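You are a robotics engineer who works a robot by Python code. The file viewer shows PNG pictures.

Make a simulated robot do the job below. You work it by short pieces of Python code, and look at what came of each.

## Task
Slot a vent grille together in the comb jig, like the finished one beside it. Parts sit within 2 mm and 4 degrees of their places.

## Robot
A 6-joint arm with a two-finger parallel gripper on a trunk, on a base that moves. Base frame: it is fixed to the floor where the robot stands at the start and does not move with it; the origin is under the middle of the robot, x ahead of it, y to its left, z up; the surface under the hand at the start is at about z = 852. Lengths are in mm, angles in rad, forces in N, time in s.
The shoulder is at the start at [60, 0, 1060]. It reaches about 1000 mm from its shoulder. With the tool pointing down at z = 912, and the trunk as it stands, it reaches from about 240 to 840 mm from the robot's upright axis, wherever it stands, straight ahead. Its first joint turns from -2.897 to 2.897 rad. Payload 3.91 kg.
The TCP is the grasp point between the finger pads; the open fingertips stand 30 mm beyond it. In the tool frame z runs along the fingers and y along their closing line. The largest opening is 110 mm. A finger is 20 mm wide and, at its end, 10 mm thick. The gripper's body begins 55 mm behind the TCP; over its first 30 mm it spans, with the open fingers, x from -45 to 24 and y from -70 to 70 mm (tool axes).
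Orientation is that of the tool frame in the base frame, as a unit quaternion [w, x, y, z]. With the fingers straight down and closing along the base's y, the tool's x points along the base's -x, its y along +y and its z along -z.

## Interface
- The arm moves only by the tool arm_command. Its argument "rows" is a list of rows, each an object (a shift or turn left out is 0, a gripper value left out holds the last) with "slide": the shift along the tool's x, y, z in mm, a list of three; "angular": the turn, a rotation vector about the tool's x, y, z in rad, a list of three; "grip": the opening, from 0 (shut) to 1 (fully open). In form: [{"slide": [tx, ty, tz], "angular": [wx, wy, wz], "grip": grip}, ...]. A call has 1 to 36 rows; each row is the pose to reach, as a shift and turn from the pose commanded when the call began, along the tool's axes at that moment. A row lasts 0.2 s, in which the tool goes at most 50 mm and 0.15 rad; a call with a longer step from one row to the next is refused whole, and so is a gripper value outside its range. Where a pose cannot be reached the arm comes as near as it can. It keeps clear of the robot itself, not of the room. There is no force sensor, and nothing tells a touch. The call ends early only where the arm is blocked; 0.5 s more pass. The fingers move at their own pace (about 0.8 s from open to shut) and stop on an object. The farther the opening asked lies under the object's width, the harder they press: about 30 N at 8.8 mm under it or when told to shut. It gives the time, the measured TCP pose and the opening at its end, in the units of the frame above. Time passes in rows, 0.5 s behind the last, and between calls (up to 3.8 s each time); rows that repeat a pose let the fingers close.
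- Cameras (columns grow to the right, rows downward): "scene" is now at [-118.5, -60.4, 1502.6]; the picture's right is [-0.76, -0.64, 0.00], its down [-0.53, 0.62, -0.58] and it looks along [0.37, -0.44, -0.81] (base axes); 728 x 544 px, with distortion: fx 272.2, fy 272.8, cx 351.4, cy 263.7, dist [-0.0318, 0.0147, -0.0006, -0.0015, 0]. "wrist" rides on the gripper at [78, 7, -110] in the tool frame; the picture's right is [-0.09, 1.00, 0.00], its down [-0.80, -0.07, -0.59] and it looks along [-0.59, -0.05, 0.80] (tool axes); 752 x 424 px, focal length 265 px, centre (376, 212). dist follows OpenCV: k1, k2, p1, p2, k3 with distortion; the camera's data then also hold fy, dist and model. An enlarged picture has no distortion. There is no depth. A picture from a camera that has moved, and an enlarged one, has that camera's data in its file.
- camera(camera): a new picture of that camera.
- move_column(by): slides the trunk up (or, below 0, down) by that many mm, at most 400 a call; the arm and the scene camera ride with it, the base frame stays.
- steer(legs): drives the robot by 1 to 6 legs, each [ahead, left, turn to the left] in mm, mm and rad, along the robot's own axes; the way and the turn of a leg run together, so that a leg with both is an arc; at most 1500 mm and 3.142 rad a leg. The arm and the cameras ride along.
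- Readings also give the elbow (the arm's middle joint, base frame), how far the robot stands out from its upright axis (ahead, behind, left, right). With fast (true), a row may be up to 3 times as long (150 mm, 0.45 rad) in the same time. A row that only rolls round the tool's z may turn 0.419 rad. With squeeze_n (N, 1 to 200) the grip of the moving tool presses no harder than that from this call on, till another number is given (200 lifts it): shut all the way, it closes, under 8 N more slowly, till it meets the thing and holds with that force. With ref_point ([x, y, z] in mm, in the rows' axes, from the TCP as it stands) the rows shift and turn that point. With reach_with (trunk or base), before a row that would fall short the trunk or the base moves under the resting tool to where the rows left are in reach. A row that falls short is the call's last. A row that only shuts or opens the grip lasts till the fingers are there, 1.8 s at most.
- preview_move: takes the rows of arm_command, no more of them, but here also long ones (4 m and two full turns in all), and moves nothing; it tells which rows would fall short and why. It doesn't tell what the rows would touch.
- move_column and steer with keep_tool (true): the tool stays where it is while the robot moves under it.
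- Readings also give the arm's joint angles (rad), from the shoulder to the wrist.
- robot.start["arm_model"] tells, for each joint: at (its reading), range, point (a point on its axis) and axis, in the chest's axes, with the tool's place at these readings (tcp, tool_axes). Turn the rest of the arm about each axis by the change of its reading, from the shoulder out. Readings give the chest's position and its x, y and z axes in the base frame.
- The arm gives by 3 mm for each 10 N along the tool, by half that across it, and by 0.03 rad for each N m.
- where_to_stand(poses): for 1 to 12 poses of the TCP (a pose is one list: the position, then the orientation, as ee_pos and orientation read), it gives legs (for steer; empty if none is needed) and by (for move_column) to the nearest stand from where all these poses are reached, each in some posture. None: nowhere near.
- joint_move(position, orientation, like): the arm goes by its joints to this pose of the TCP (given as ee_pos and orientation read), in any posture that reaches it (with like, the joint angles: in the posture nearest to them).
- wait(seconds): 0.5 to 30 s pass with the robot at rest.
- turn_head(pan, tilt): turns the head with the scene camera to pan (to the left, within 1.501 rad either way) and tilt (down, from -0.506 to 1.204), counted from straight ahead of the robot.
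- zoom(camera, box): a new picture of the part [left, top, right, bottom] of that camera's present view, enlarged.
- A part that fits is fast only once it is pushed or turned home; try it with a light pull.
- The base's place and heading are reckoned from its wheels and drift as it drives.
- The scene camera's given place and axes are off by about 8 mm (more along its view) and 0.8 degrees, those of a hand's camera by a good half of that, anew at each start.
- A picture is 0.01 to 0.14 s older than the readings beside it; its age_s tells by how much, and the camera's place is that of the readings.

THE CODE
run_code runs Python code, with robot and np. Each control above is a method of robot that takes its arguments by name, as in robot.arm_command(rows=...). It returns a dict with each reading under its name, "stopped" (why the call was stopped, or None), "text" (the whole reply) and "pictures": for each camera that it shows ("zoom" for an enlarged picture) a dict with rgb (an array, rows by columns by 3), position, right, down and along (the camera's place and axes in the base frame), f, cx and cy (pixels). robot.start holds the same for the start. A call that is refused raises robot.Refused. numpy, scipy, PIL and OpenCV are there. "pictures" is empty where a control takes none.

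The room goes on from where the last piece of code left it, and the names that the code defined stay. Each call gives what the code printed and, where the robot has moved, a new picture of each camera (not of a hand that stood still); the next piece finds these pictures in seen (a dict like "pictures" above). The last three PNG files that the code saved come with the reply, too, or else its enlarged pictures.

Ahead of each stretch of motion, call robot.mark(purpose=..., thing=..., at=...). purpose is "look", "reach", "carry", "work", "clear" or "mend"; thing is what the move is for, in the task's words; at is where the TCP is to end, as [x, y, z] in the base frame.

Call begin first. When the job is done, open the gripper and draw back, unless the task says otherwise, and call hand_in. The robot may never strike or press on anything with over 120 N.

Request:
begin()

```text
The code runs in /workdir/runs/start0.
t: 0.0
ee_pos: [431.8, -74.1, 1124.5]
orientation: [0.0, 0.0, 1.0, 0.0]
grip_width: 110.2
joint angles: [0.023, 0.225, 0.0, 1.665, 0.0, 1.251, -0.023]
elbow: [105.5, -0.5, 1491.4]
trunk travel left (down, up): [-475.0, 65.0]
robot x, y, heading: [-0.9, 1.3, 0.002]
stands out: [477.0, 280.0, 280.0, 280.0]
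chest position: [-0.5, 0.4, 1060.1]
chest axes: [[1.0, 0.0, -0.0005], [0.0, 1.0, 0.0001], [0.0005, -0.0001, 1.0]]
head pan, tilt: [-0.871, 0.951]
at 0 s; pictures: scene, wrist
```

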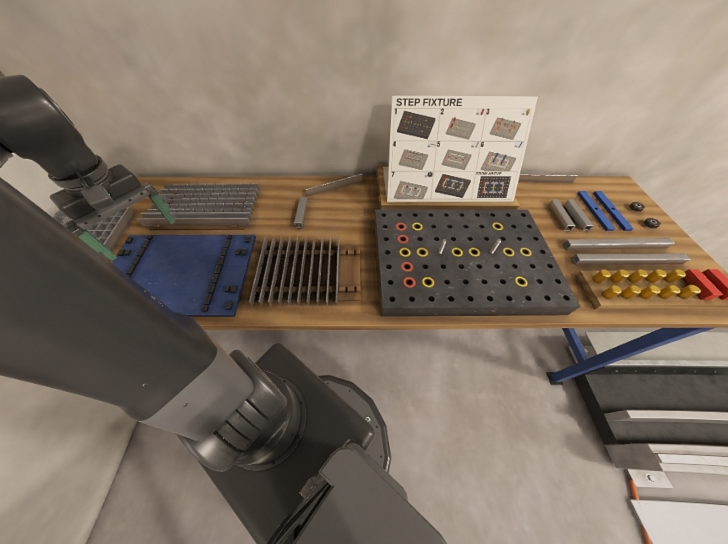

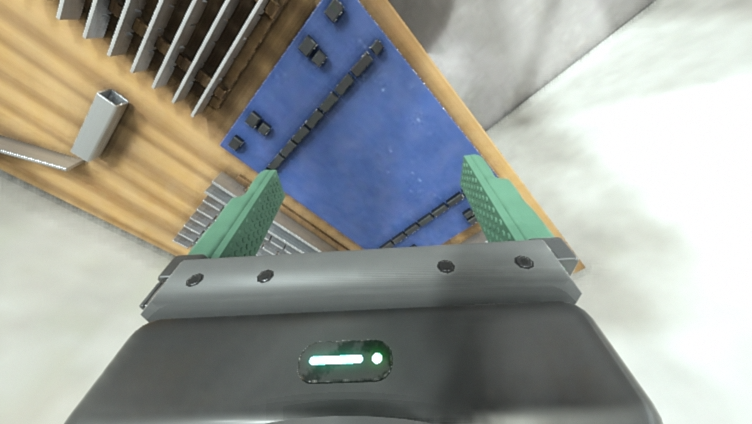

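```python
from PIL import Image
print(robot.start.keys())
for k,v in robot.start.items():
    if k not in ('pictures',): print(k, v)
for c,p in robot.start['pictures'].items():
    print(c,{k:v for k,v in p.items() if k!='rgb'})
z1=robot.zoom(camera='scene', box=[60,160,280,330])
z2=robot.zoom(camera='scene', box=[230,215,380,327])
z3=robot.zoom(camera='scene', box=[130,170,270,245])
for i,z in enumerate([z1,z2,z3]):
    print(z['text']); Image.fromarray(z['pictures']['zoom']['rgb']).save(f'z{i}.png')
```

```text
dict_keys(['stopped', 'text', 't', 'ee_pos', 'orientation', 'grip_width', 'joint angles', 'elbow', 'trunk travel left (down, up)', 'robot x, y, heading', 'stands out', 'chest position', 'chest axes', 'head pan, tilt', 'pictures', 'arm_model'])
stopped None
text t: 0.0
ee_pos: [431.8, -74.1, 1124.5]
orientation: [0.0, 0.0, 1.0, 0.0]
grip_width: 110.2
joint angles: [0.023, 0.225, 0.0, 1.665, 0.0, 1.251, -0.023]
elbow: [105.5, -0.5, 1491.4]
trunk travel left (down, up): [-475.0, 65.0]
robot x, y, heading: [-0.9, 1.3, 0.002]
stands out: [477.0, 280.0, 280.0, 280.0]
chest position: [-0.5, 0.4, 1060.1]
chest axes: [[1.0, 0.0, -0.0005], [0.0, 1.0, 0.0001], [0.0005, -0.0001, 1.0]]
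head pan, tilt: [-0.871, 0.951]
t 0.0
ee_pos [431.8, -74.1, 1124.5]
orientation [0.0, 0.0, 1.0, 0.0]
grip_width 110.2
joint angles [0.023, 0.225, 0.0, 1.665, 0.0, 1.251, -0.023]
elbow [105.5, -0.5, 1491.4]
trunk travel left (down, up) [-475.0, 65.0]
robot x, y, heading [-0.9, 1.3, 0.002]
stands out [477.0, 280.0, 280.0, 280.0]
chest position [-0.5, 0.4, 1060.1]
chest axes [[1.0, 0.0, -0.0005], [0.0, 1.0, 0.0001], [0.0005, -0.0001, 1.0]]
head pan, tilt [-0.871, 0.951]
arm_model {'at': [0.02321, 0.2248, 0.0, 1.66452, 0.0, 1.25227, -0.02321], 'range': [[-2.86234, 2.86234], [-1.46608, 2.05949], [0.0, 0.0], [0.03491, 2.6529], [-2.86234, 2.86234], [-2.00713, 2.00713], [-3.00197, 3.00197]], 'point': [[59.6, 0.1, -179.9], [59.5, 0.1, 0.1], [88.2, -0.5, 125.9], [106.4, -0.9, 430.5], [200.2, -3.1, 347.0], [431.1, -73.6, 270.4], [431.2, -73.6, 200.4]], 'axis': [[0.0005, -0.0001, -1.0], [0.0233, 0.9997, -0.0001], [0.0, 0.0, 0.0], [0.0233, 0.9997, -0.0001], [0.9496, -0.0221, -0.3127], [0.0232, 0.9997, -0.0002], [0.0005, -0.0002, -1.0]], 'slides': [False, False, False, False, False, False, False], 'tcp': [431.2, -73.6, 65.4], 'tool_axes': [[-1.0, 0.0, -0.0005], [0.0, 1.0, -0.0002], [0.0005, -0.0002, -1.0]]}
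scene {'position': array([-118.5,  -60.4, 1502.6]), 'right': array([-7.644e-01, -6.447e-01,  3.000e-04]), 'down': array([-0.5253,  0.6226, -0.5801]), 'along': array([ 0.3738, -0.4435, -0.8146]), 'f': 272.2, 'cx': 351.4, 'cy': 263.7, 'fy': 272.8, 'dist': array([-0.0318,  0.0147, -0.0006, -0.0015,  0.    ]), 'model': 'radial', 'age_s': 0.039}
wrist {'position': array([ 354.4,  -66.7, 1236.2]), 'right': array([8.810e-02, 9.961e-01, 6.000e-04]), 'down': array([ 0.8014, -0.0713,  0.5939]), 'along': array([ 0.5916, -0.0517, -0.8045]), 'f': 264.6, 'cx': 376.0, 'cy': 212.0, 'age_s': 0.022}
3.16 times; it has an f, cx and cy of its own
4.83 times; it has an f, cx and cy of its own
5.11 times; it has an f, cx and cy of its own
at 0 s; pictures: z0.png, z1.png, z2.png
```

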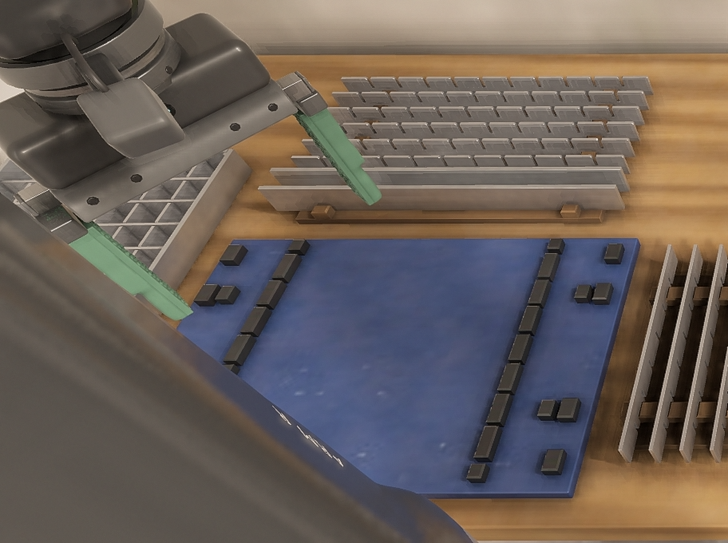

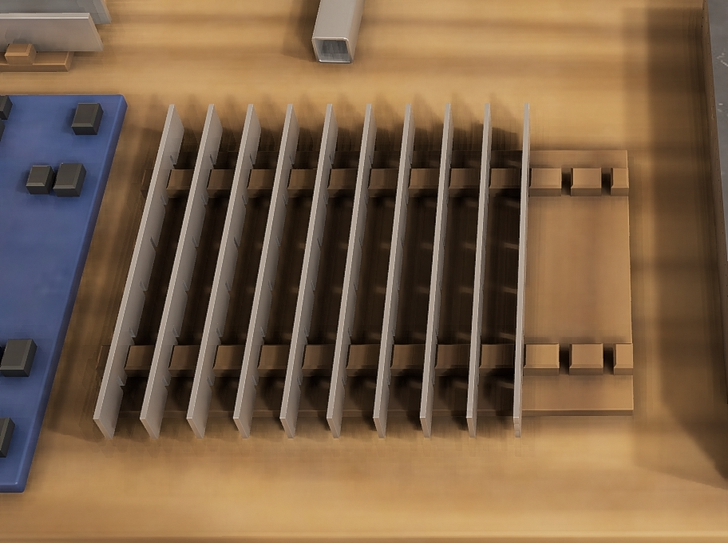

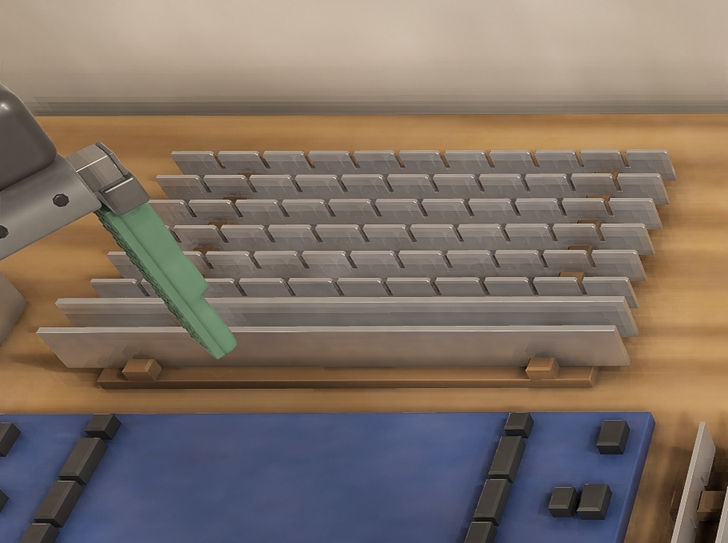

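```python
def zs(cam,box,name):
    z=robot.zoom(camera=cam, box=box)
    p=z['pictures']['zoom']
    Image.fromarray(p['rgb']).save(name+'.png')
    print(name,z['text'],{k:v for k,v in p.items() if k!='rgb'})
    return p
a=zs('scene',[40,180,160,270],'a')
b=zs('wrist',[200,0,520,260],'b')
c=zs('wrist',[30,0,330,170],'c')
```

```text
a 5.96 times; it has an f, cx and cy of its own {'position': array([-118.5,  -60.4, 1502.6]), 'right': array([-7.644e-01, -6.447e-01,  3.000e-04]), 'down': array([-0.5253,  0.6226, -0.5801]), 'along': array([ 0.3738, -0.4435, -0.8146]), 'f': 1621.0, 'cx': 1876.6, 'cy': 503.3, 'age_s': 0.039}
b 1.63 times; it has an f, cx and cy of its own {'position': array([ 354.4,  -66.7, 1236.2]), 'right': array([8.810e-02, 9.961e-01, 6.000e-04]), 'down': array([ 0.8014, -0.0713,  0.5939]), 'along': array([ 0.5916, -0.0517, -0.8045]), 'f': 431.5, 'cx': 402.1, 'cy': 345.7, 'age_s': 0.022}
c 2.49 times; it has an f, cx and cy of its own {'position': array([ 354.4,  -66.7, 1236.2]), 'right': array([8.810e-02, 9.961e-01, 6.000e-04]), 'down': array([ 0.8014, -0.0713,  0.5939]), 'along': array([ 0.5916, -0.0517, -0.8045]), 'f': 659.9, 'cx': 864.8, 'cy': 528.8, 'age_s': 0.022}
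at 0 s; pictures: a.png, b.png, c.png
```

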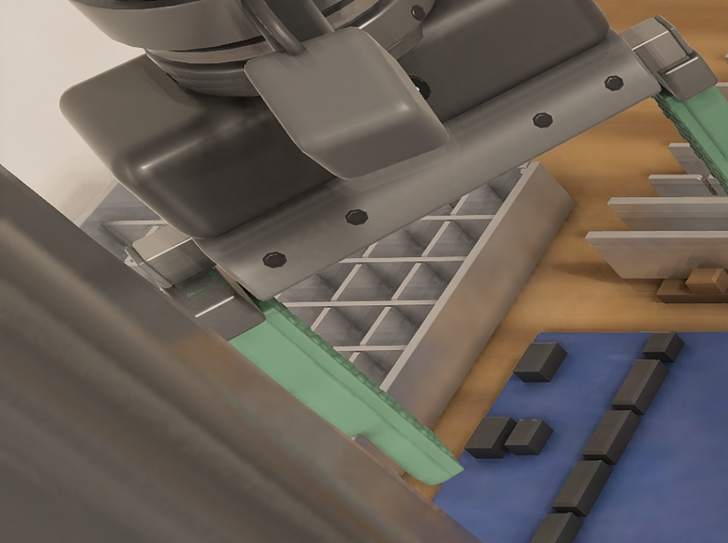

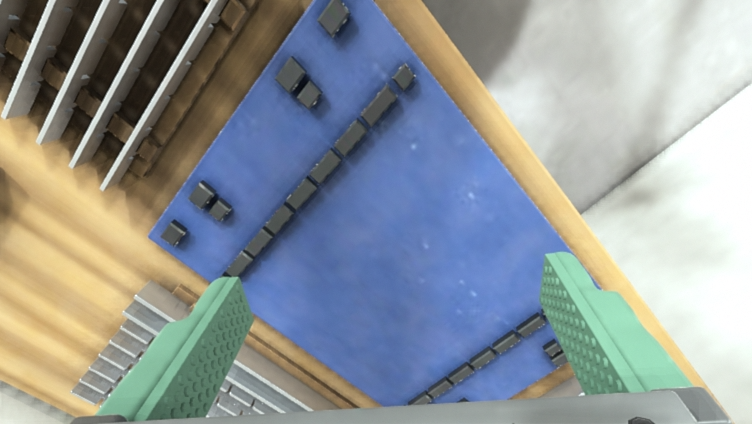

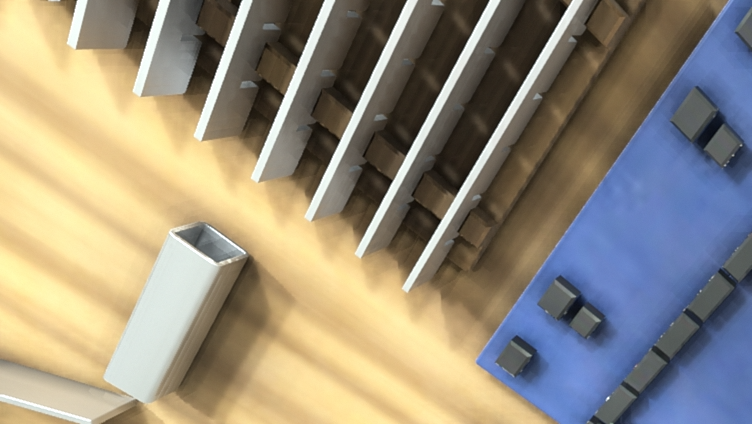

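```python
a=zs('scene',[275,155,395,245],'a')
b=zs('scene',[490,150,610,240],'b')
c=zs('scene',[380,85,550,212],'c')
```

```text
a 6.01 times; it has an f, cx and cy of its own {'position': array([-118.5,  -60.4, 1502.6]), 'right': array([-7.644e-01, -6.447e-01,  3.000e-04]), 'down': array([-0.5253,  0.6226, -0.5801]), 'along': array([ 0.3738, -0.4435, -0.8146]), 'f': 1636.2, 'cx': 462.6, 'cy': 654.9, 'age_s': 0.039}
b 5.86 times; it has an f, cx and cy of its own {'position': array([-118.5,  -60.4, 1502.6]), 'right': array([-7.644e-01, -6.447e-01,  3.000e-04]), 'down': array([-0.5253,  0.6226, -0.5801]), 'along': array([ 0.3738, -0.4435, -0.8146]), 'f': 1594.9, 'cx': -820.1, 'cy': 679.5, 'age_s': 0.039}
c 4.18 times; it has an f, cx and cy of its own {'position': array([-118.5,  -60.4, 1502.6]), 'right': array([-7.644e-01, -6.447e-01,  3.000e-04]), 'down': array([-0.5253,  0.6226, -0.5801]), 'along': array([ 0.3738, -0.4435, -0.8146]), 'f': 1138.5, 'cx': -120.1, 'cy': 758.8, 'age_s': 0.039}
at 0 s; pictures: a.png, b.png, c.png
```

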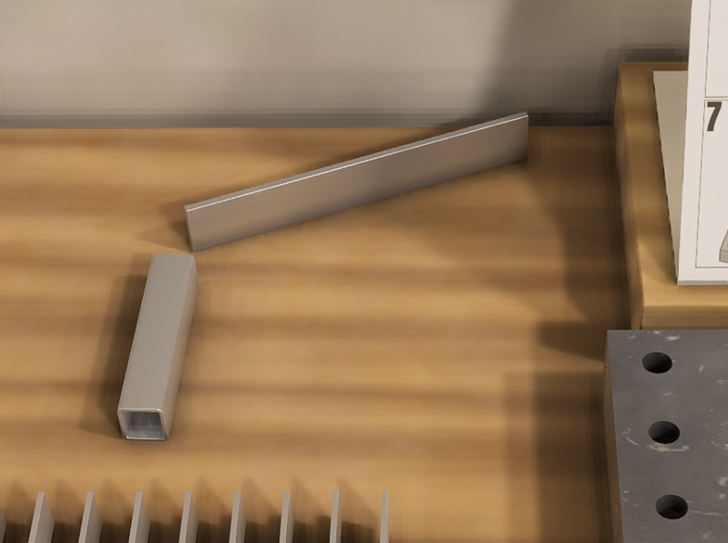

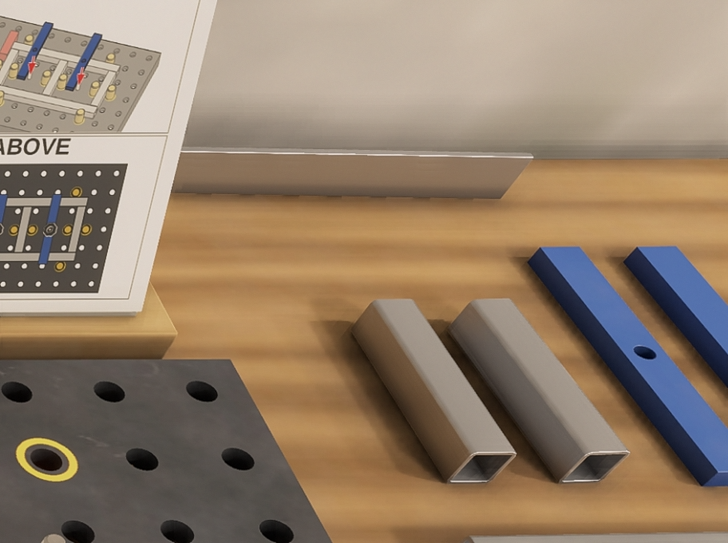

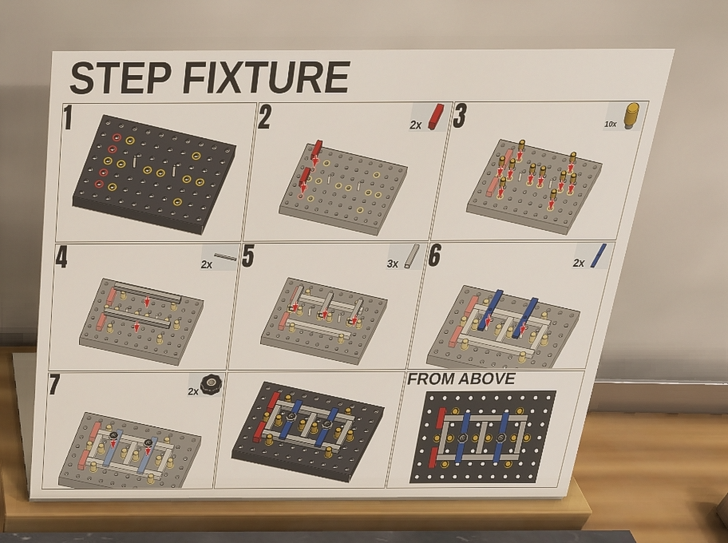

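```python
import cv2
from scipy.spatial.transform import Rotation as Rot
np.set_printoptions(precision=2,suppress=True,linewidth=160)
def proj(p,P):
    P=np.asarray(P,float); d=P-p['position']
    x=d@p['right']; y=d@p['down']; z=d@p['along']
    x=x/z; y=y/z
    fy=p.get('fy',p['f'])
    if 'dist' in p:
        k1,k2,p1,p2,k3=p['dist']; r2=x*x+y*y
        s=1+k1*r2+k2*r2*r2+k3*r2**3
        x,y=x*s+2*p1*x*y+p2*(r2+2*x*x), y*s+p1*(r2+2*y*y)+2*p2*x*y
    return np.stack([p['f']*x+p['cx'],fy*y+p['cy']],-1)
def ray(p,uv):
    uv=np.asarray(uv,float)
    fy=p.get('fy',p['f'])
    if 'dist' in p:
        K=np.array([[p['f'],0,p['cx']],[0,fy,p['cy']],[0,0,1]])
        n=cv2.undistortPoints(uv.reshape(-1,1,2),K,np.array(p['dist'])).reshape(uv.shape)
    else:
        n=np.stack([(uv[...,0]-p['cx'])/p['f'],(uv[...,1]-p['cy'])/fy],-1)
    d=n[...,:1]*p['right']+n[...,1:]*p['down']+p['along']
    return d/np.linalg.norm(d,axis=-1,keepdims=True)
def hit(p,uv,z):
    d=ray(p,uv); t=(z-p['position'][2])/d[...,2]
    return p['position']+t[...,None]*d
TH=-0.871
def T2B(P,th=None):
    th=TH if th is None else th
    P=np.asarray(P,float); c,s=np.cos(th),np.sin(th)
    return np.stack([c*P[...,0]-s*P[...,1],s*P[...,0]+c*P[...,1],P[...,2]],-1)
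def B2T(P,th=None):
    return T2B(P,-(TH if th is None else th))
S0=robot.start['pictures']['scene']; W0=robot.start['pictures']['wrist']
for name,uv in dict(tableFrontL=(210,329),tableFrontR=(700,326),tableBackL=(140,177),tableBackR=(628,177),jigFR=(236,317),jigBR=(256,236),jigBL=(130,236),
   e1a=(305,196),e1b=(362,181),e2b=(572,184)).items():
    print(name,B2T(hit(S0,uv,845)))
print('cam',B2T(S0['position']),'tcp',B2T(robot.start['ee_pos']))
def tri(p1,uv1,p2,uv2):
    A=np.zeros((3,3));b=np.zeros(3)
    for p,uv in ((p1,uv1),(p2,uv2)):
        d=ray(p,uv);M=np.eye(3)-np.outer(d,d);A+=M;b+=M@p['position']
    X=np.linalg.solve(A,b)
    return X,[np.linalg.norm(np.cross(X-p['position'],ray(p,uv))) for p,uv in ((p1,uv1),(p2,uv2))]
X,e=tri(S0,(255.5,235.5),W0,(221,146)); print(B2T(X),e)
```

```text
tableFrontL [233.6 230.7 845. ]
tableFrontR [  241.04 -1031.78   845.  ]
tableBackL [850.16 692.95 845.  ]
tableBackR [  856.06 -1218.72   845.  ]
jigFR [266.94 172.07 845.  ]
jigBR [546.48 176.46 845.  ]
jigBL [546.76 586.71 845.  ]
e1a [737.28  38.34 845.  ]
e1b [ 822.5  -169.34  845.  ]
e2b [ 812.47 -975.35  845.  ]
cam [ -30.12 -129.55 1502.6 ] tcp [ 334.79  282.59 1124.5 ]
[548.89 174.79 854.02] [np.float64(6.314437345872385), np.float64(6.314437345872406)]
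at 0 s; pictures: none, as the robot has not moved
```

```python
import time, pickle, os
print(os.cpu_count())
def hires(cam, box=None, k=4):
    W,H=(752,424) if cam=='wrist' else (728,544)
    if box is None: box=[0,0,W,H]
    tw,th=W/k,H/k
    nx=max(1,int(np.ceil((box[2]-box[0]-4)/(tw-4)))); ny=max(1,int(np.ceil((box[3]-box[1]-4)/(th-4))))
    xs=np.linspace(box[0],max(box[0],box[2]-tw),nx); ys=np.linspace(box[1],max(box[1],box[3]-th),ny)
    tiles=[]
    for y in ys:
        for x in xs:
            x=min(x,W-tw); y=min(y,H-th)
            tiles.append(robot.zoom(camera=cam,box=[int(x),int(y),int(x)+int(round(tw)),int(y)+int(round(th))])['pictures']['zoom'])
    f=(264.6 if cam=='wrist' else 272.2)*k
    ext=np.array([[(-t['cx'])/t['f'],(-t['cy'])/t['f'],(t['rgb'].shape[1]-t['cx'])/t['f'],(t['rgb'].shape[0]-t['cy'])/t['f']] for t in tiles])
    x0,y0=ext[:,:2].min(0); x1,y1=ext[:,2:].max(0)
    out=dict(tiles[0]); out['f']=f; out['cx']=-x0*f; out['cy']=-y0*f
    w,h=int((x1-x0)*f),int((y1-y0)*f)
    acc=np.zeros((h,w,3),np.float32); wt=np.zeros((h,w),np.float32)
    for t in tiles:
        s=f/t['f']
        # pixel centres at +0.5 in the f,cx,cy convention
        M=np.array([[s,0,out['cx']-s*t['cx']+0.5*s-0.5],[0,s,out['cy']-s*t['cy']+0.5*s-0.5]])
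        hh,ww=t['rgb'].shape[:2]
        m=np.minimum(np.minimum(np.arange(hh),np.arange(hh)[::-1])[:,None],np.minimum(np.arange(ww),np.arange(ww)[::-1])[None]).clip(0,10).astype(np.float32)**2+1e-3
        mw=cv2.warpAffine(m,M,(w,h))
        acc+=cv2.warpAffine(t['rgb'].astype(np.float32),M,(w,h),flags=cv2.INTER_CUBIC,borderMode=cv2.BORDER_REPLICATE)*mw[...,None]; wt+=mw
    out['rgb']=(acc/np.maximum(wt,1e-6)[...,None]).clip(0,255).astype(np.uint8)
    out['cx']-=0.5; out['cy']-=0.5   # now array-index convention
    out['cam']=cam
    return out
t=time.time()
V={}
V['w0']=hires('wrist',[0,0,752,300],4); print(time.time()-t)
V['s0']=hires('scene',[60,160,380,330],6); print(time.time()-t)
for k in V: Image.fromarray(V[k]['rgb']).save(k+'.png'); print(V[k]['rgb'].shape)
```

```text
2
17.33387851715088
24.49336862564087
(1199, 3008, 3)
(1032, 1940, 3)
at 0 s; pictures: s0.png
```

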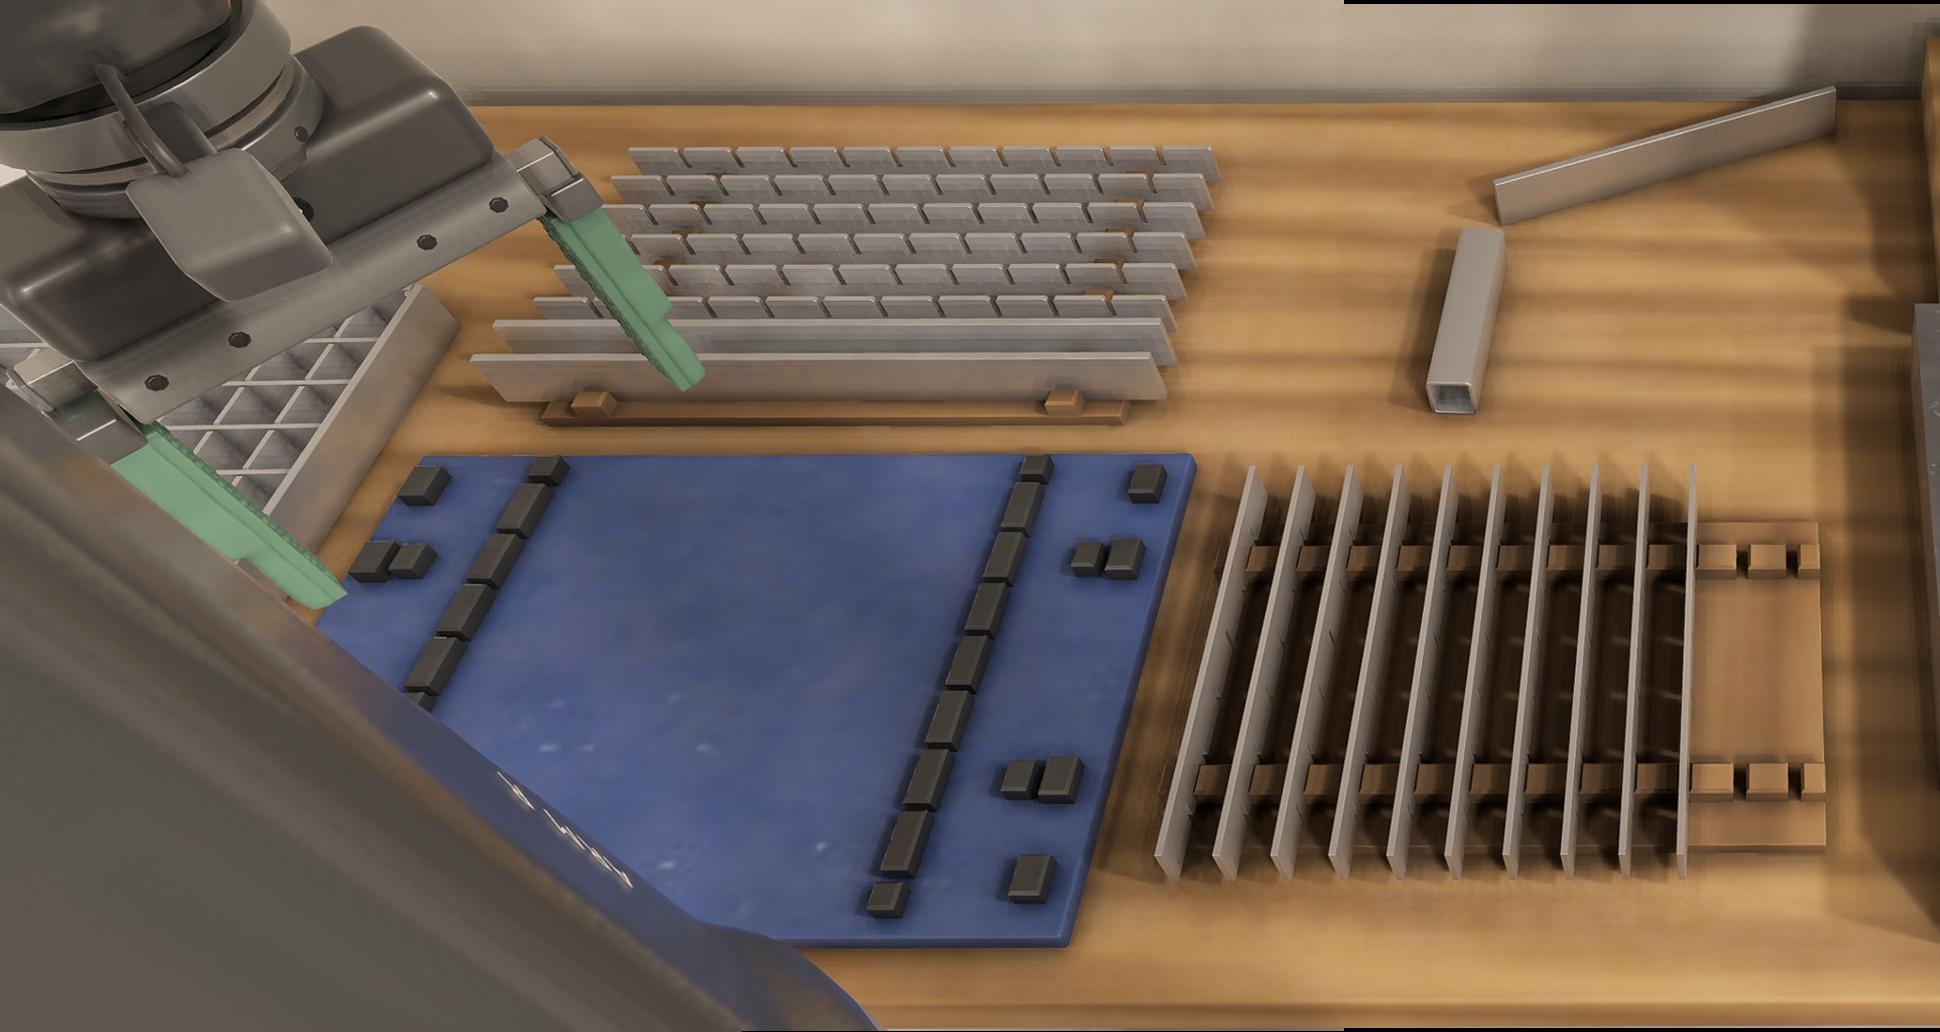

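View /workdir/runs/start0/w0.png

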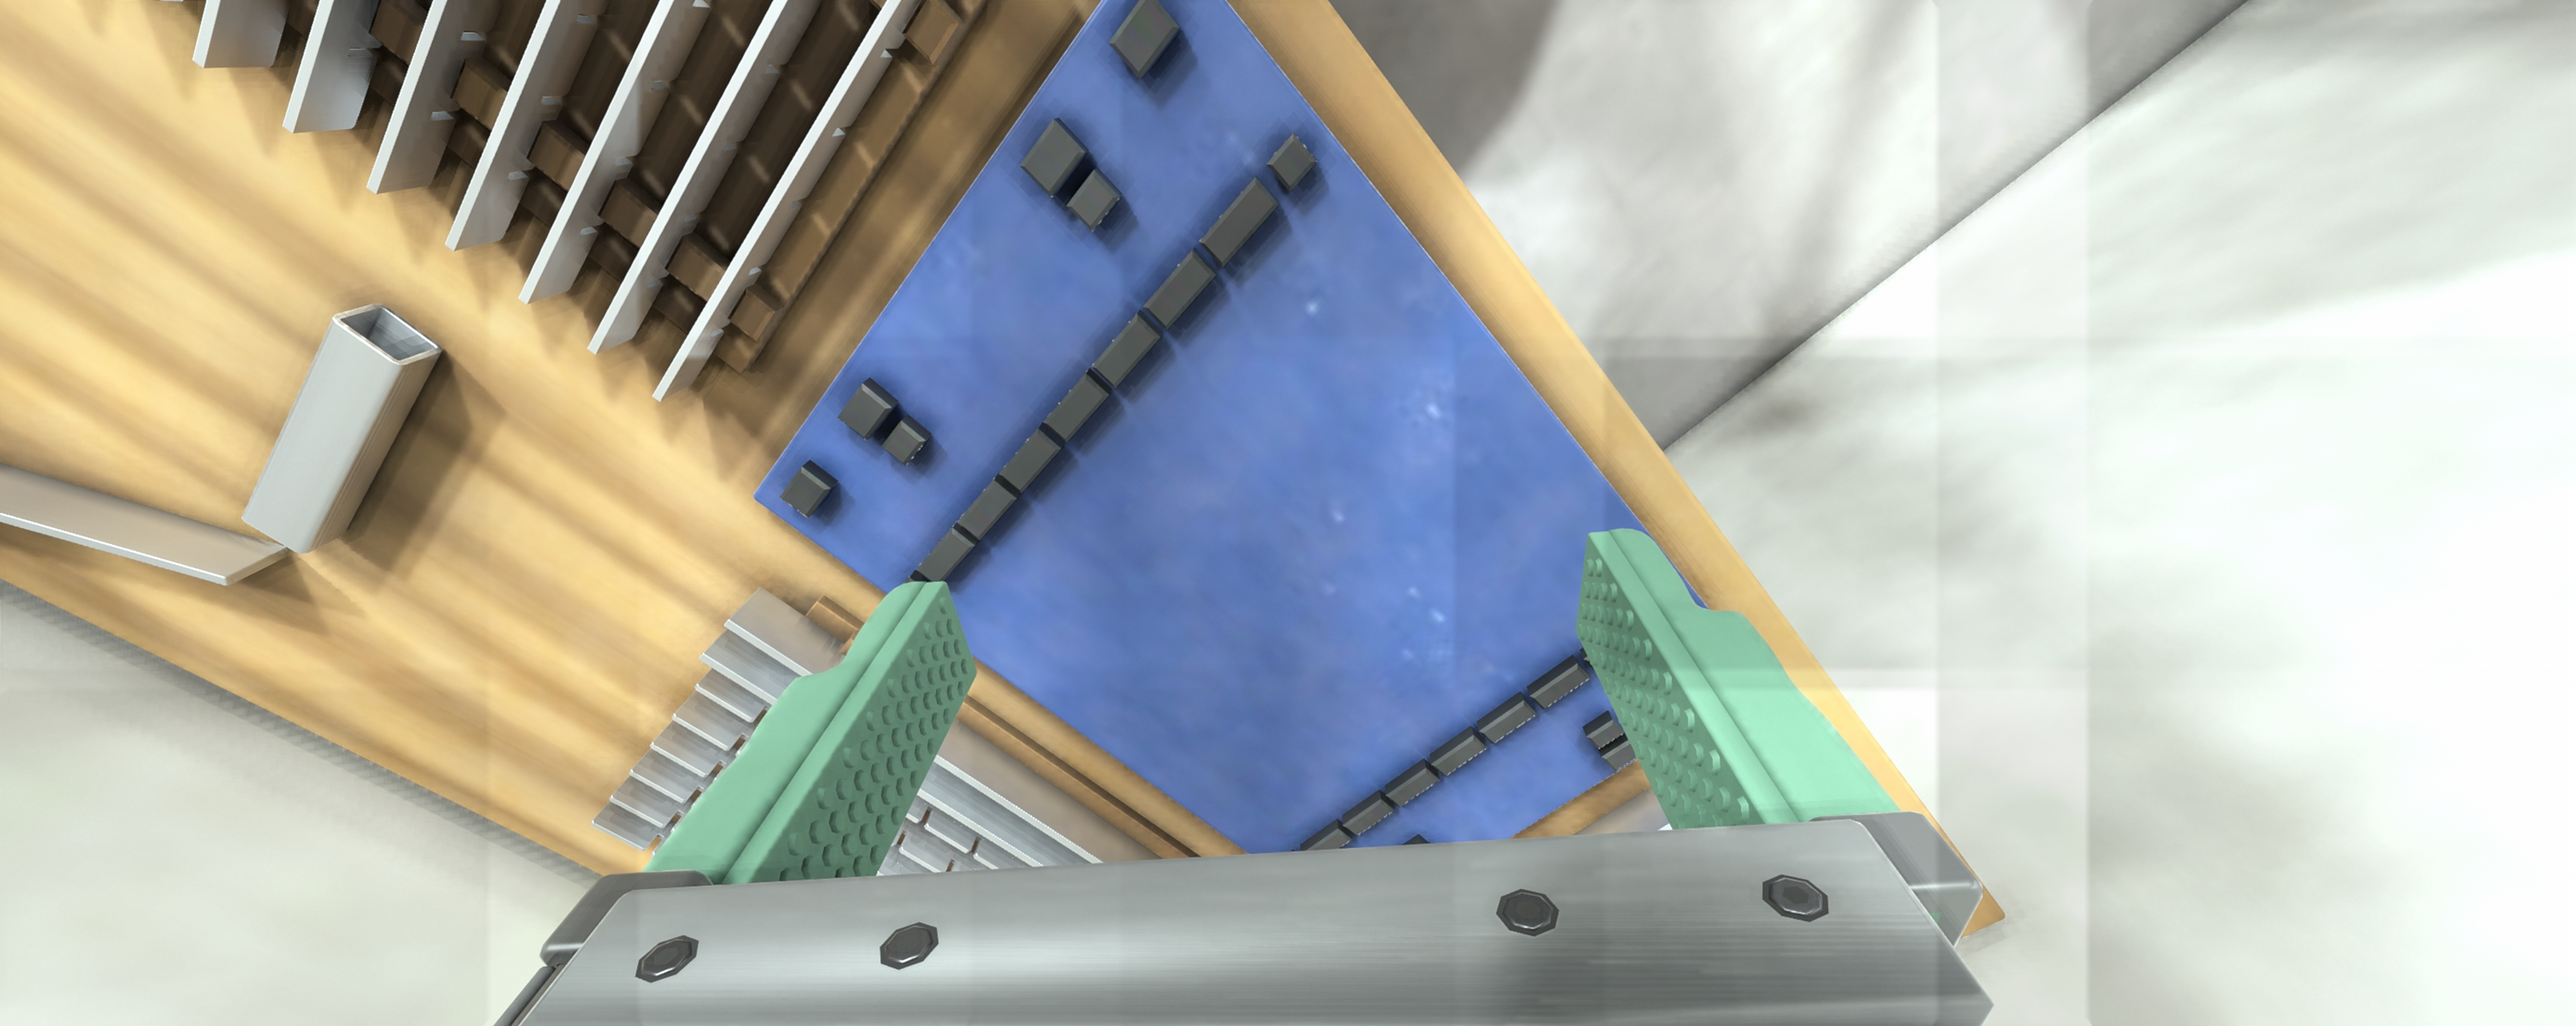

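```python
V['w0']=hires('wrist',[130,0,590,290],6)
V['w0b']=hires('wrist',[0,60,188,200],4)
V['s0r']=hires('scene',[490,150,610,240],6)
V['s0h']=hires('scene',[0,60,200,280],4)
ST={'w0':robot.start,'w0b':robot.start}
robot.mark(purpose='look',thing='end strips by the wall',at=[431.8,-74.1,1124.5])
r=robot.turn_head(pan=-1.5,tilt=0.9)
print(r['text'])
S1=robot.camera(camera='scene')['pictures']['scene']
```

```text
t: 1.4
ee_pos: [431.8, -74.1, 1124.5]
orientation: [0.0, 0.0, 1.0, 0.0]
grip_width: 110.2
joint angles: [0.023, 0.225, 0.0, 1.665, 0.0, 1.251, -0.023]
elbow: [105.5, -0.5, 1491.4]
trunk travel left (down, up): [-475.0, 65.0]
robot x, y, heading: [-0.9, 1.3, 0.002]
stands out: [477.0, 280.0, 280.0, 280.0]
chest position: [-0.5, 0.4, 1060.1]
chest axes: [[1.0, 0.0, -0.0004], [0.0, 1.0, 0.0001], [0.0004, -0.0001, 1.0]]
head pan, tilt: [-1.499, 0.901]
at 1 s; pictures: scene, wrist, 056_zoom.png, 057_zoom.png, 058_zoom.png
```

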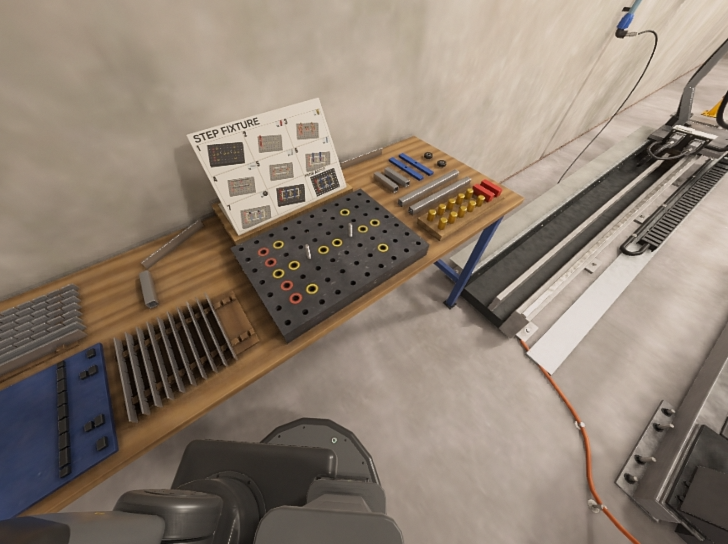

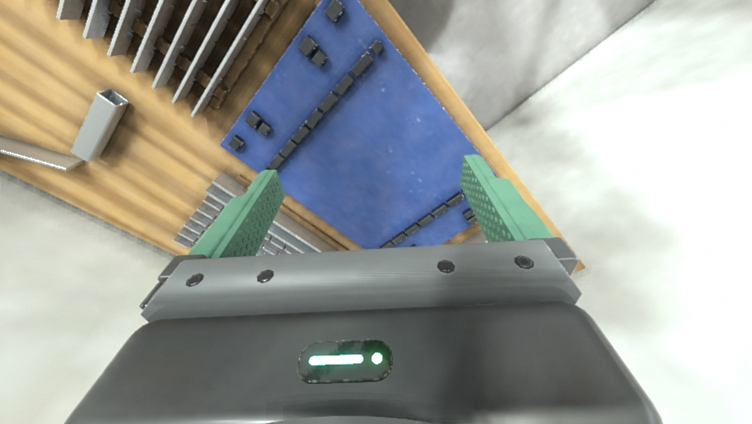

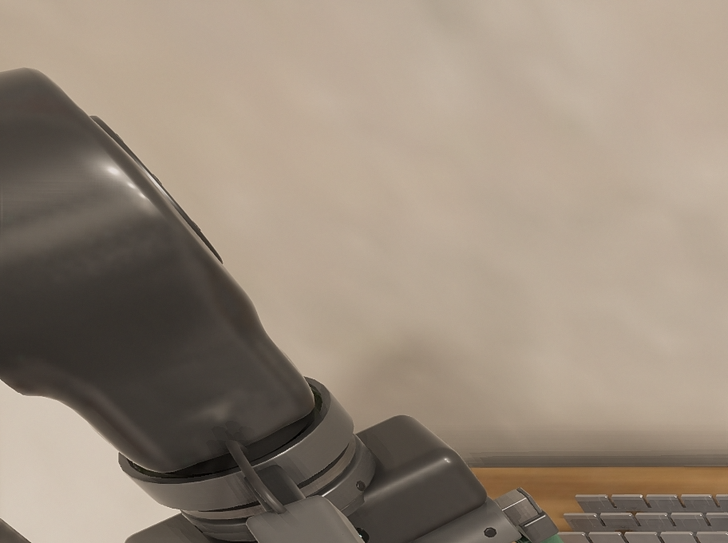

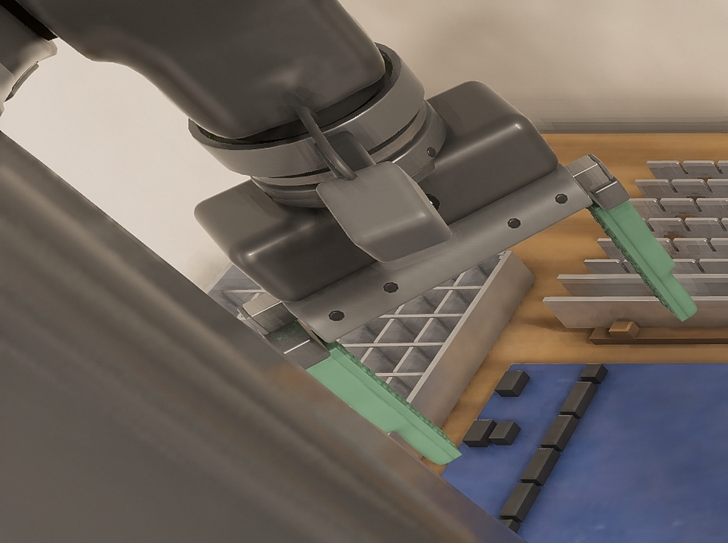

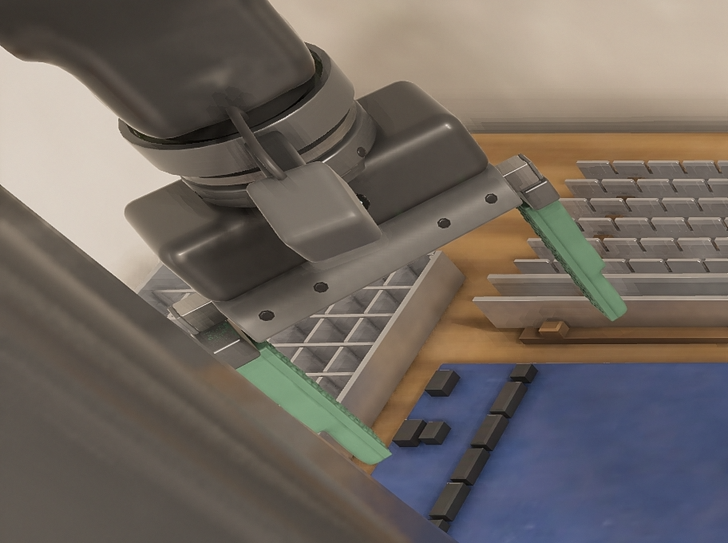

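```python
def show(img,name='v',maxw=2000):
    if img.shape[1]>maxw:
        s=maxw/img.shape[1]; img=cv2.resize(img,None,fx=s,fy=s,interpolation=cv2.INTER_AREA)
    Image.fromarray(img).save(name+'.png')
V['s1']=hires('scene',[320,60,728,330],3)
V['s1a']=hires('scene',[0,200,240,500],6)
V['s1b']=hires('scene',[320,120,440,210],6)
show(V['s1']['rgb'],'a'); show(V['s1a']['rgb'],'b'); show(V['s1b']['rgb'],'c')
print(B2T(S1['position']))
```

```text
[ -42.58 -177.89 1506.7 ]
at 1 s; pictures: a.png, b.png, c.png
```

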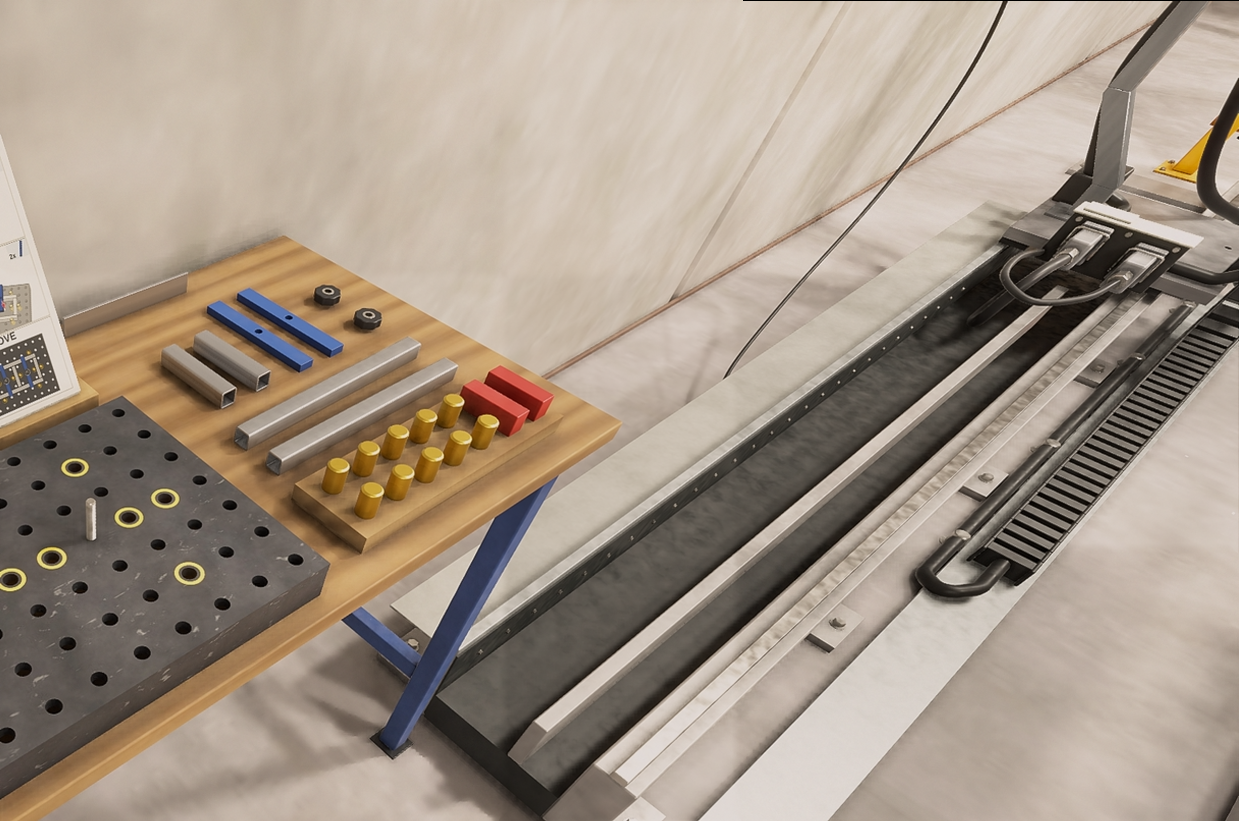

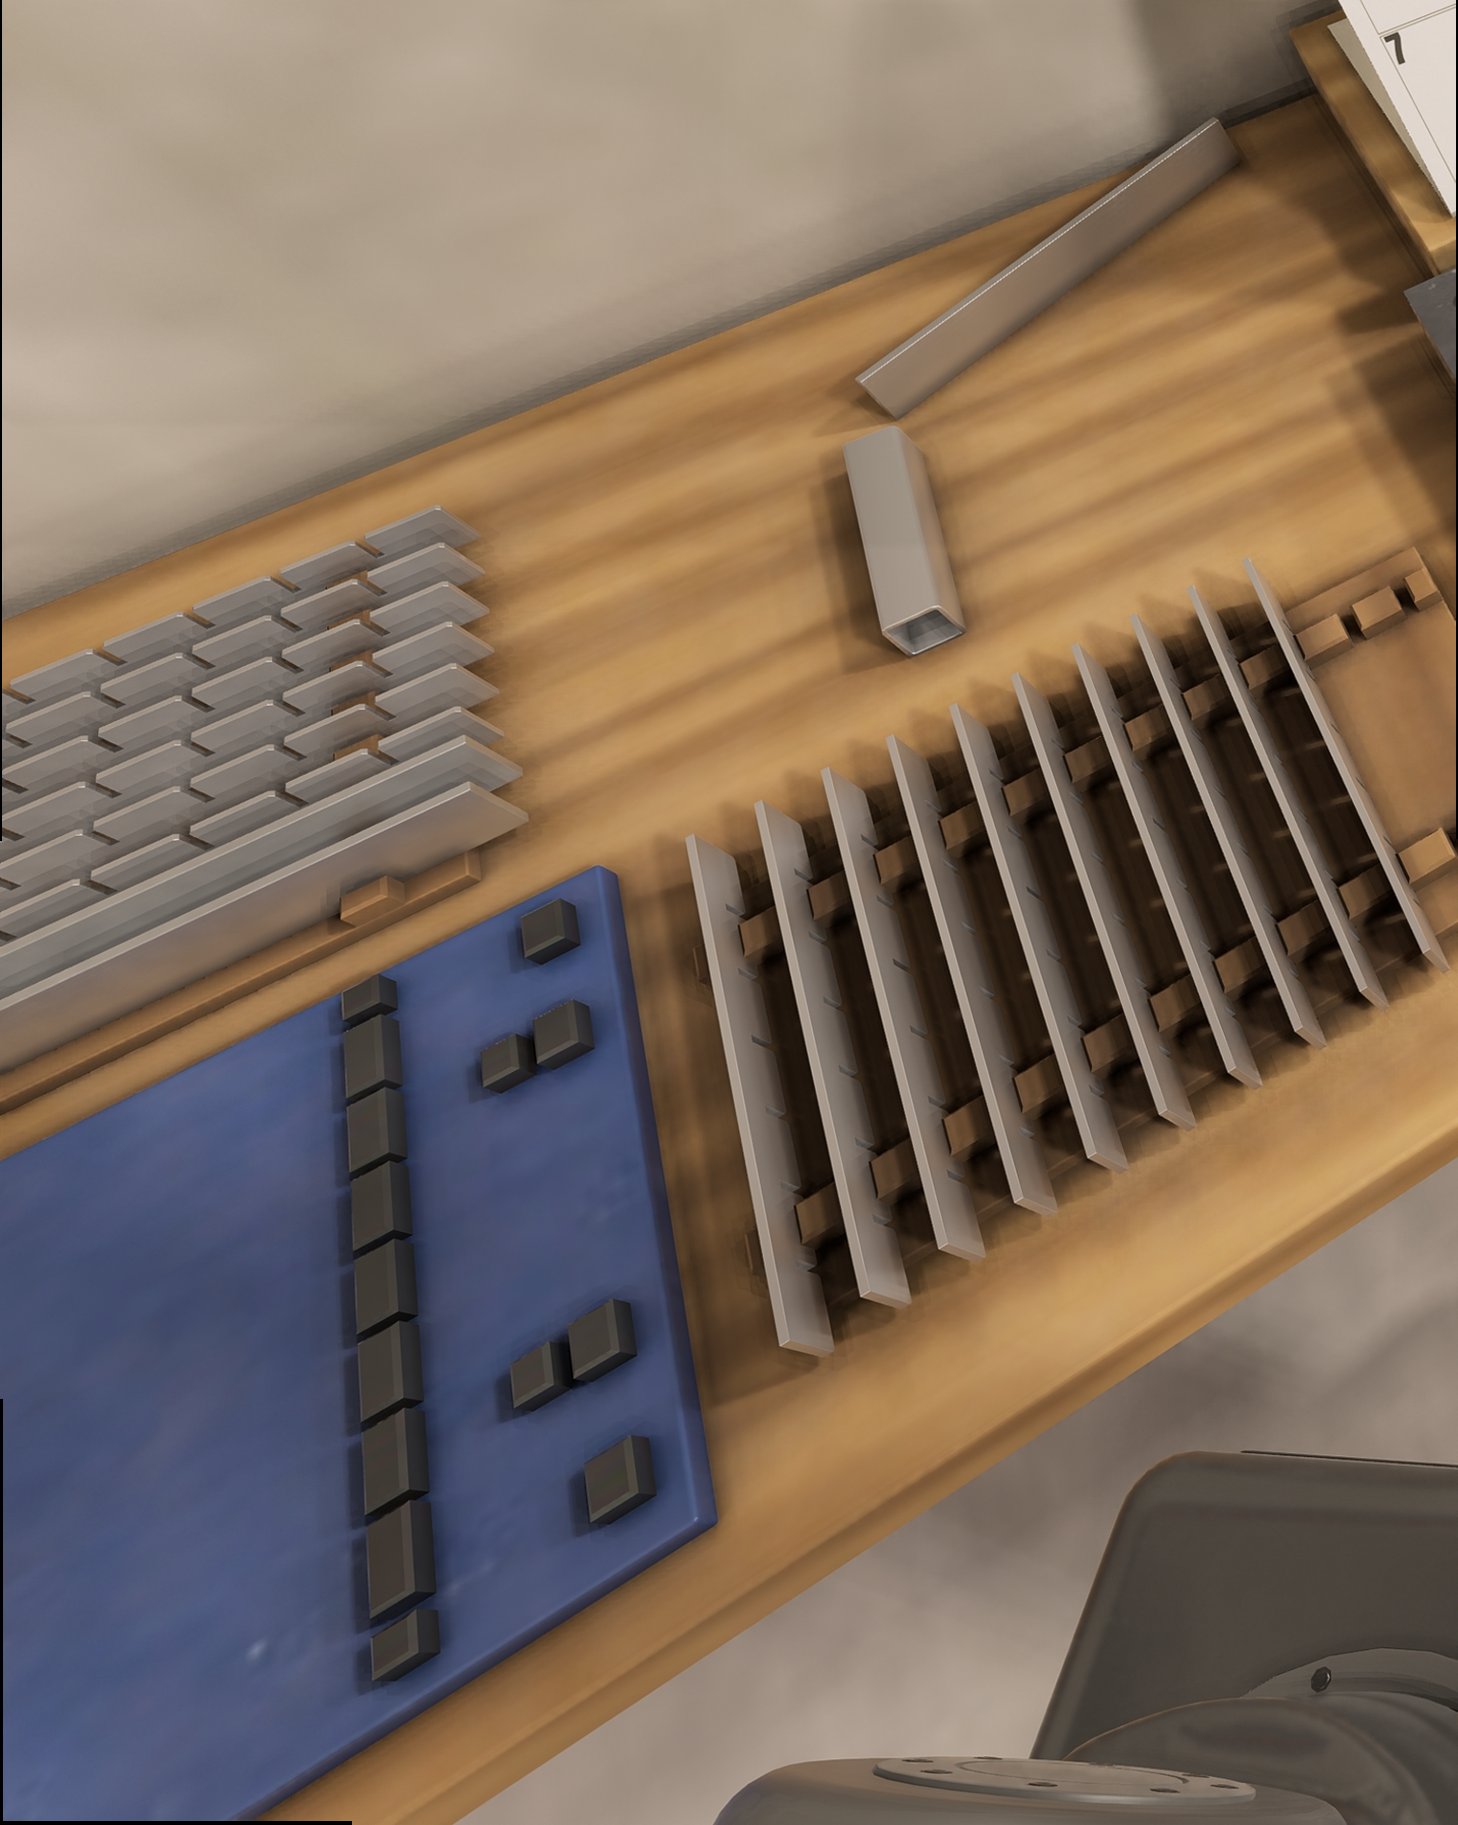

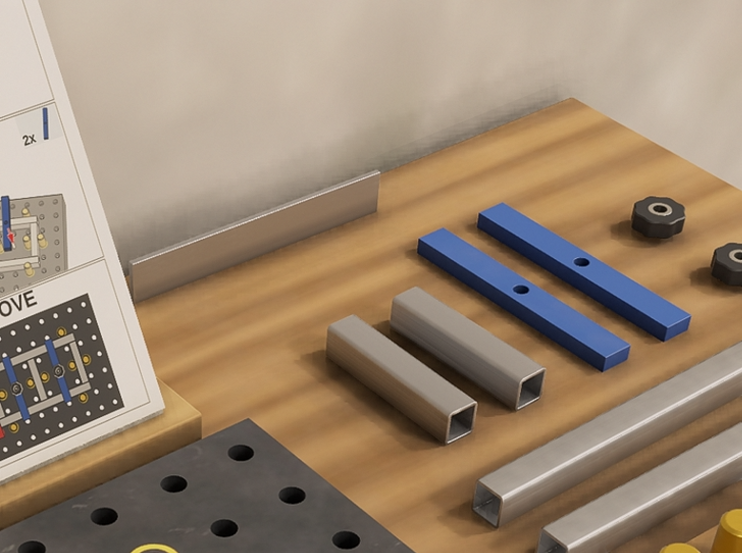

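```python
p=V['s1']
for uv in [(545,377),(675,301),(900,173),(1150,26)]: print('wall',B2T(hit(p,uv,0)))
for n,uv in dict(leg=(390,745),rail1=(425,712),rail2=(545,818)).items(): print(n,B2T(hit(p,uv,0)))
for uv in [(527,346),(527,372),(548,372),(580,425),(593,505),(636,542),(620,483),(660,400)]: print('floor',uv,B2T(hit(S1,uv,0)))
for zt in (842,):
    for uv in [(285,236),(620,423),(0,800)]: print('table',B2T(hit(p,uv,zt)))
    for uv in [(135,302),(378,210)]: print('e2 bottom',B2T(hit(V['s1b'],uv,zt)))
    for uv in [(131,263),(379,174)]: print('e2 top',B2T(hit(V['s1b'],uv,zt+35)))
    for uv in [(897,419),(1240,161)]: print('e1 bottom',B2T(hit(V['s1a'],uv,zt)))
    for uv in [(859,383),(1218,122)]: print('e1 top',B2T(hit(V['s1a'],uv,zt+35)))
    for uv in [(1502,225),(1835,133)]: print('e1 bottom s0',B2T(hit(V['s0'],uv,zt)))
    for uv in [(1497,186),(1835,91)]: print('e1 top s0',B2T(hit(V['s0'],uv,zt+35)))
print('e1 top tri', B2T(tri(V['s0'],(1497,186),V['s1a'],(859,383))[0]))
show(V['w0']['rgb'],'a',3000)
```

```text
wall [  879.33 -2566.74     0.  ]
wall [  881.62 -3300.22     0.  ]
wall [  872.   -4988.22     0.  ]
wall [  881.46 -8111.65     0.  ]
leg [  286.85 -1186.57     0.  ]
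rail1 [  297.3  -1310.32     0.  ]
rail2 [   -4.25 -1307.98     0.  ]
floor (527, 346) [ -163.61 -1344.71     0.  ]
floor (527, 372) [ -247.22 -1212.38     0.  ]
floor (548, 372) [ -316.16 -1305.46     0.  ]
floor (580, 425) [ -545.4  -1194.26     0.  ]
floor (593, 505) [-717.72 -943.73    0.  ]
floor (636, 542) [-857.78 -967.73    0.  ]
floor (620, 483) [ -752.24 -1113.13     0.  ]
floor (660, 400) [ -729.26 -1637.96     0.  ]
table [  853.79 -1220.55   842.  ]
table [  247.59 -1224.38   842.  ]
table [ 268.05 -301.2   842.  ]
e2 bottom [ 825.37 -758.04  842.  ]
e2 bottom [ 817.87 -978.3   842.  ]
e2 top [ 820.52 -752.45  877.  ]
e2 top [ 810.5  -968.99  877.  ]
e1 bottom [735.32  35.47 842.  ]
e1 bottom [ 822.36 -165.29  842.  ]
e1 top [729.44  34.73 877.  ]
e1 top [ 815.78 -165.79  877.  ]
e1 bottom s0 [737.9   32.63 842.  ]
e1 bottom s0 [ 824.89 -169.84  842.  ]
e1 top s0 [731.03  30.21 877.  ]
e1 top s0 [ 819.96 -168.6   877.  ]
e1 top tri [660.06  15.45 934.46]
at 1 s; pictures: none, as the robot has not moved
```

```python
def q2R(q): return Rot.from_quat([q[1],q[2],q[3],q[0]]).as_matrix()
def R2q(R):
    q=Rot.from_matrix(R).as_quat(); return [q[3],q[0],q[1],q[2]]
def boxedges(lo,hi):
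    c=np.array([[x,y,z] for x in (lo[0],hi[0]) for y in (lo[1],hi[1]) for z in (lo[2],hi[2])],float)
    return [(c[i],c[j]) for i in range(8) for j in range(i+1,8) if bin(i^j).count('1')==1]
def draw(img,p,edges,col=(255,0,0),T=lambda x:x,off=(0,0),s=1):
    for a,b in edges:
        u=(proj(p,np.array([T(a),T(b)]))-off+0.5)*s-0.5
        if np.abs(u).max()>2e4: continue
        cv2.line(img,tuple((u[0]*16).round().astype(int)),tuple((u[1]*16).round().astype(int)),col,1,cv2.LINE_AA,4)
R0=q2R(robot.start['orientation']); p0=np.array(robot.start['ee_pos'])
p=V['s0h']; img=cv2.resize(p['rgb'],None,fx=2,fy=2,interpolation=cv2.INTER_CUBIC)
T=lambda x:p0+R0@x
draw(img,p,boxedges([-45,-70,-85],[24,70,-55]),(255,0,0),T,s=2)
draw(img,p,boxedges([-10,55,-55],[10,65,30]),(0,0,255),T,s=2)
draw(img,p,boxedges([-10,-65,-55],[10,-55,30]),(0,0,255),T,s=2)
for z,rad in ((-135,45),(-205,55)):
    a=np.linspace(0,2*np.pi,40); c=np.c_[rad*np.cos(a),rad*np.sin(a),0*a+z]
    draw(img,p,list(zip(c[:-1],c[1:])),(255,255,0),T,s=2)
show(img,'a')
print(p['rgb'].shape)
```

```text
(890, 812, 3)
at 1 s; pictures: a.png
```

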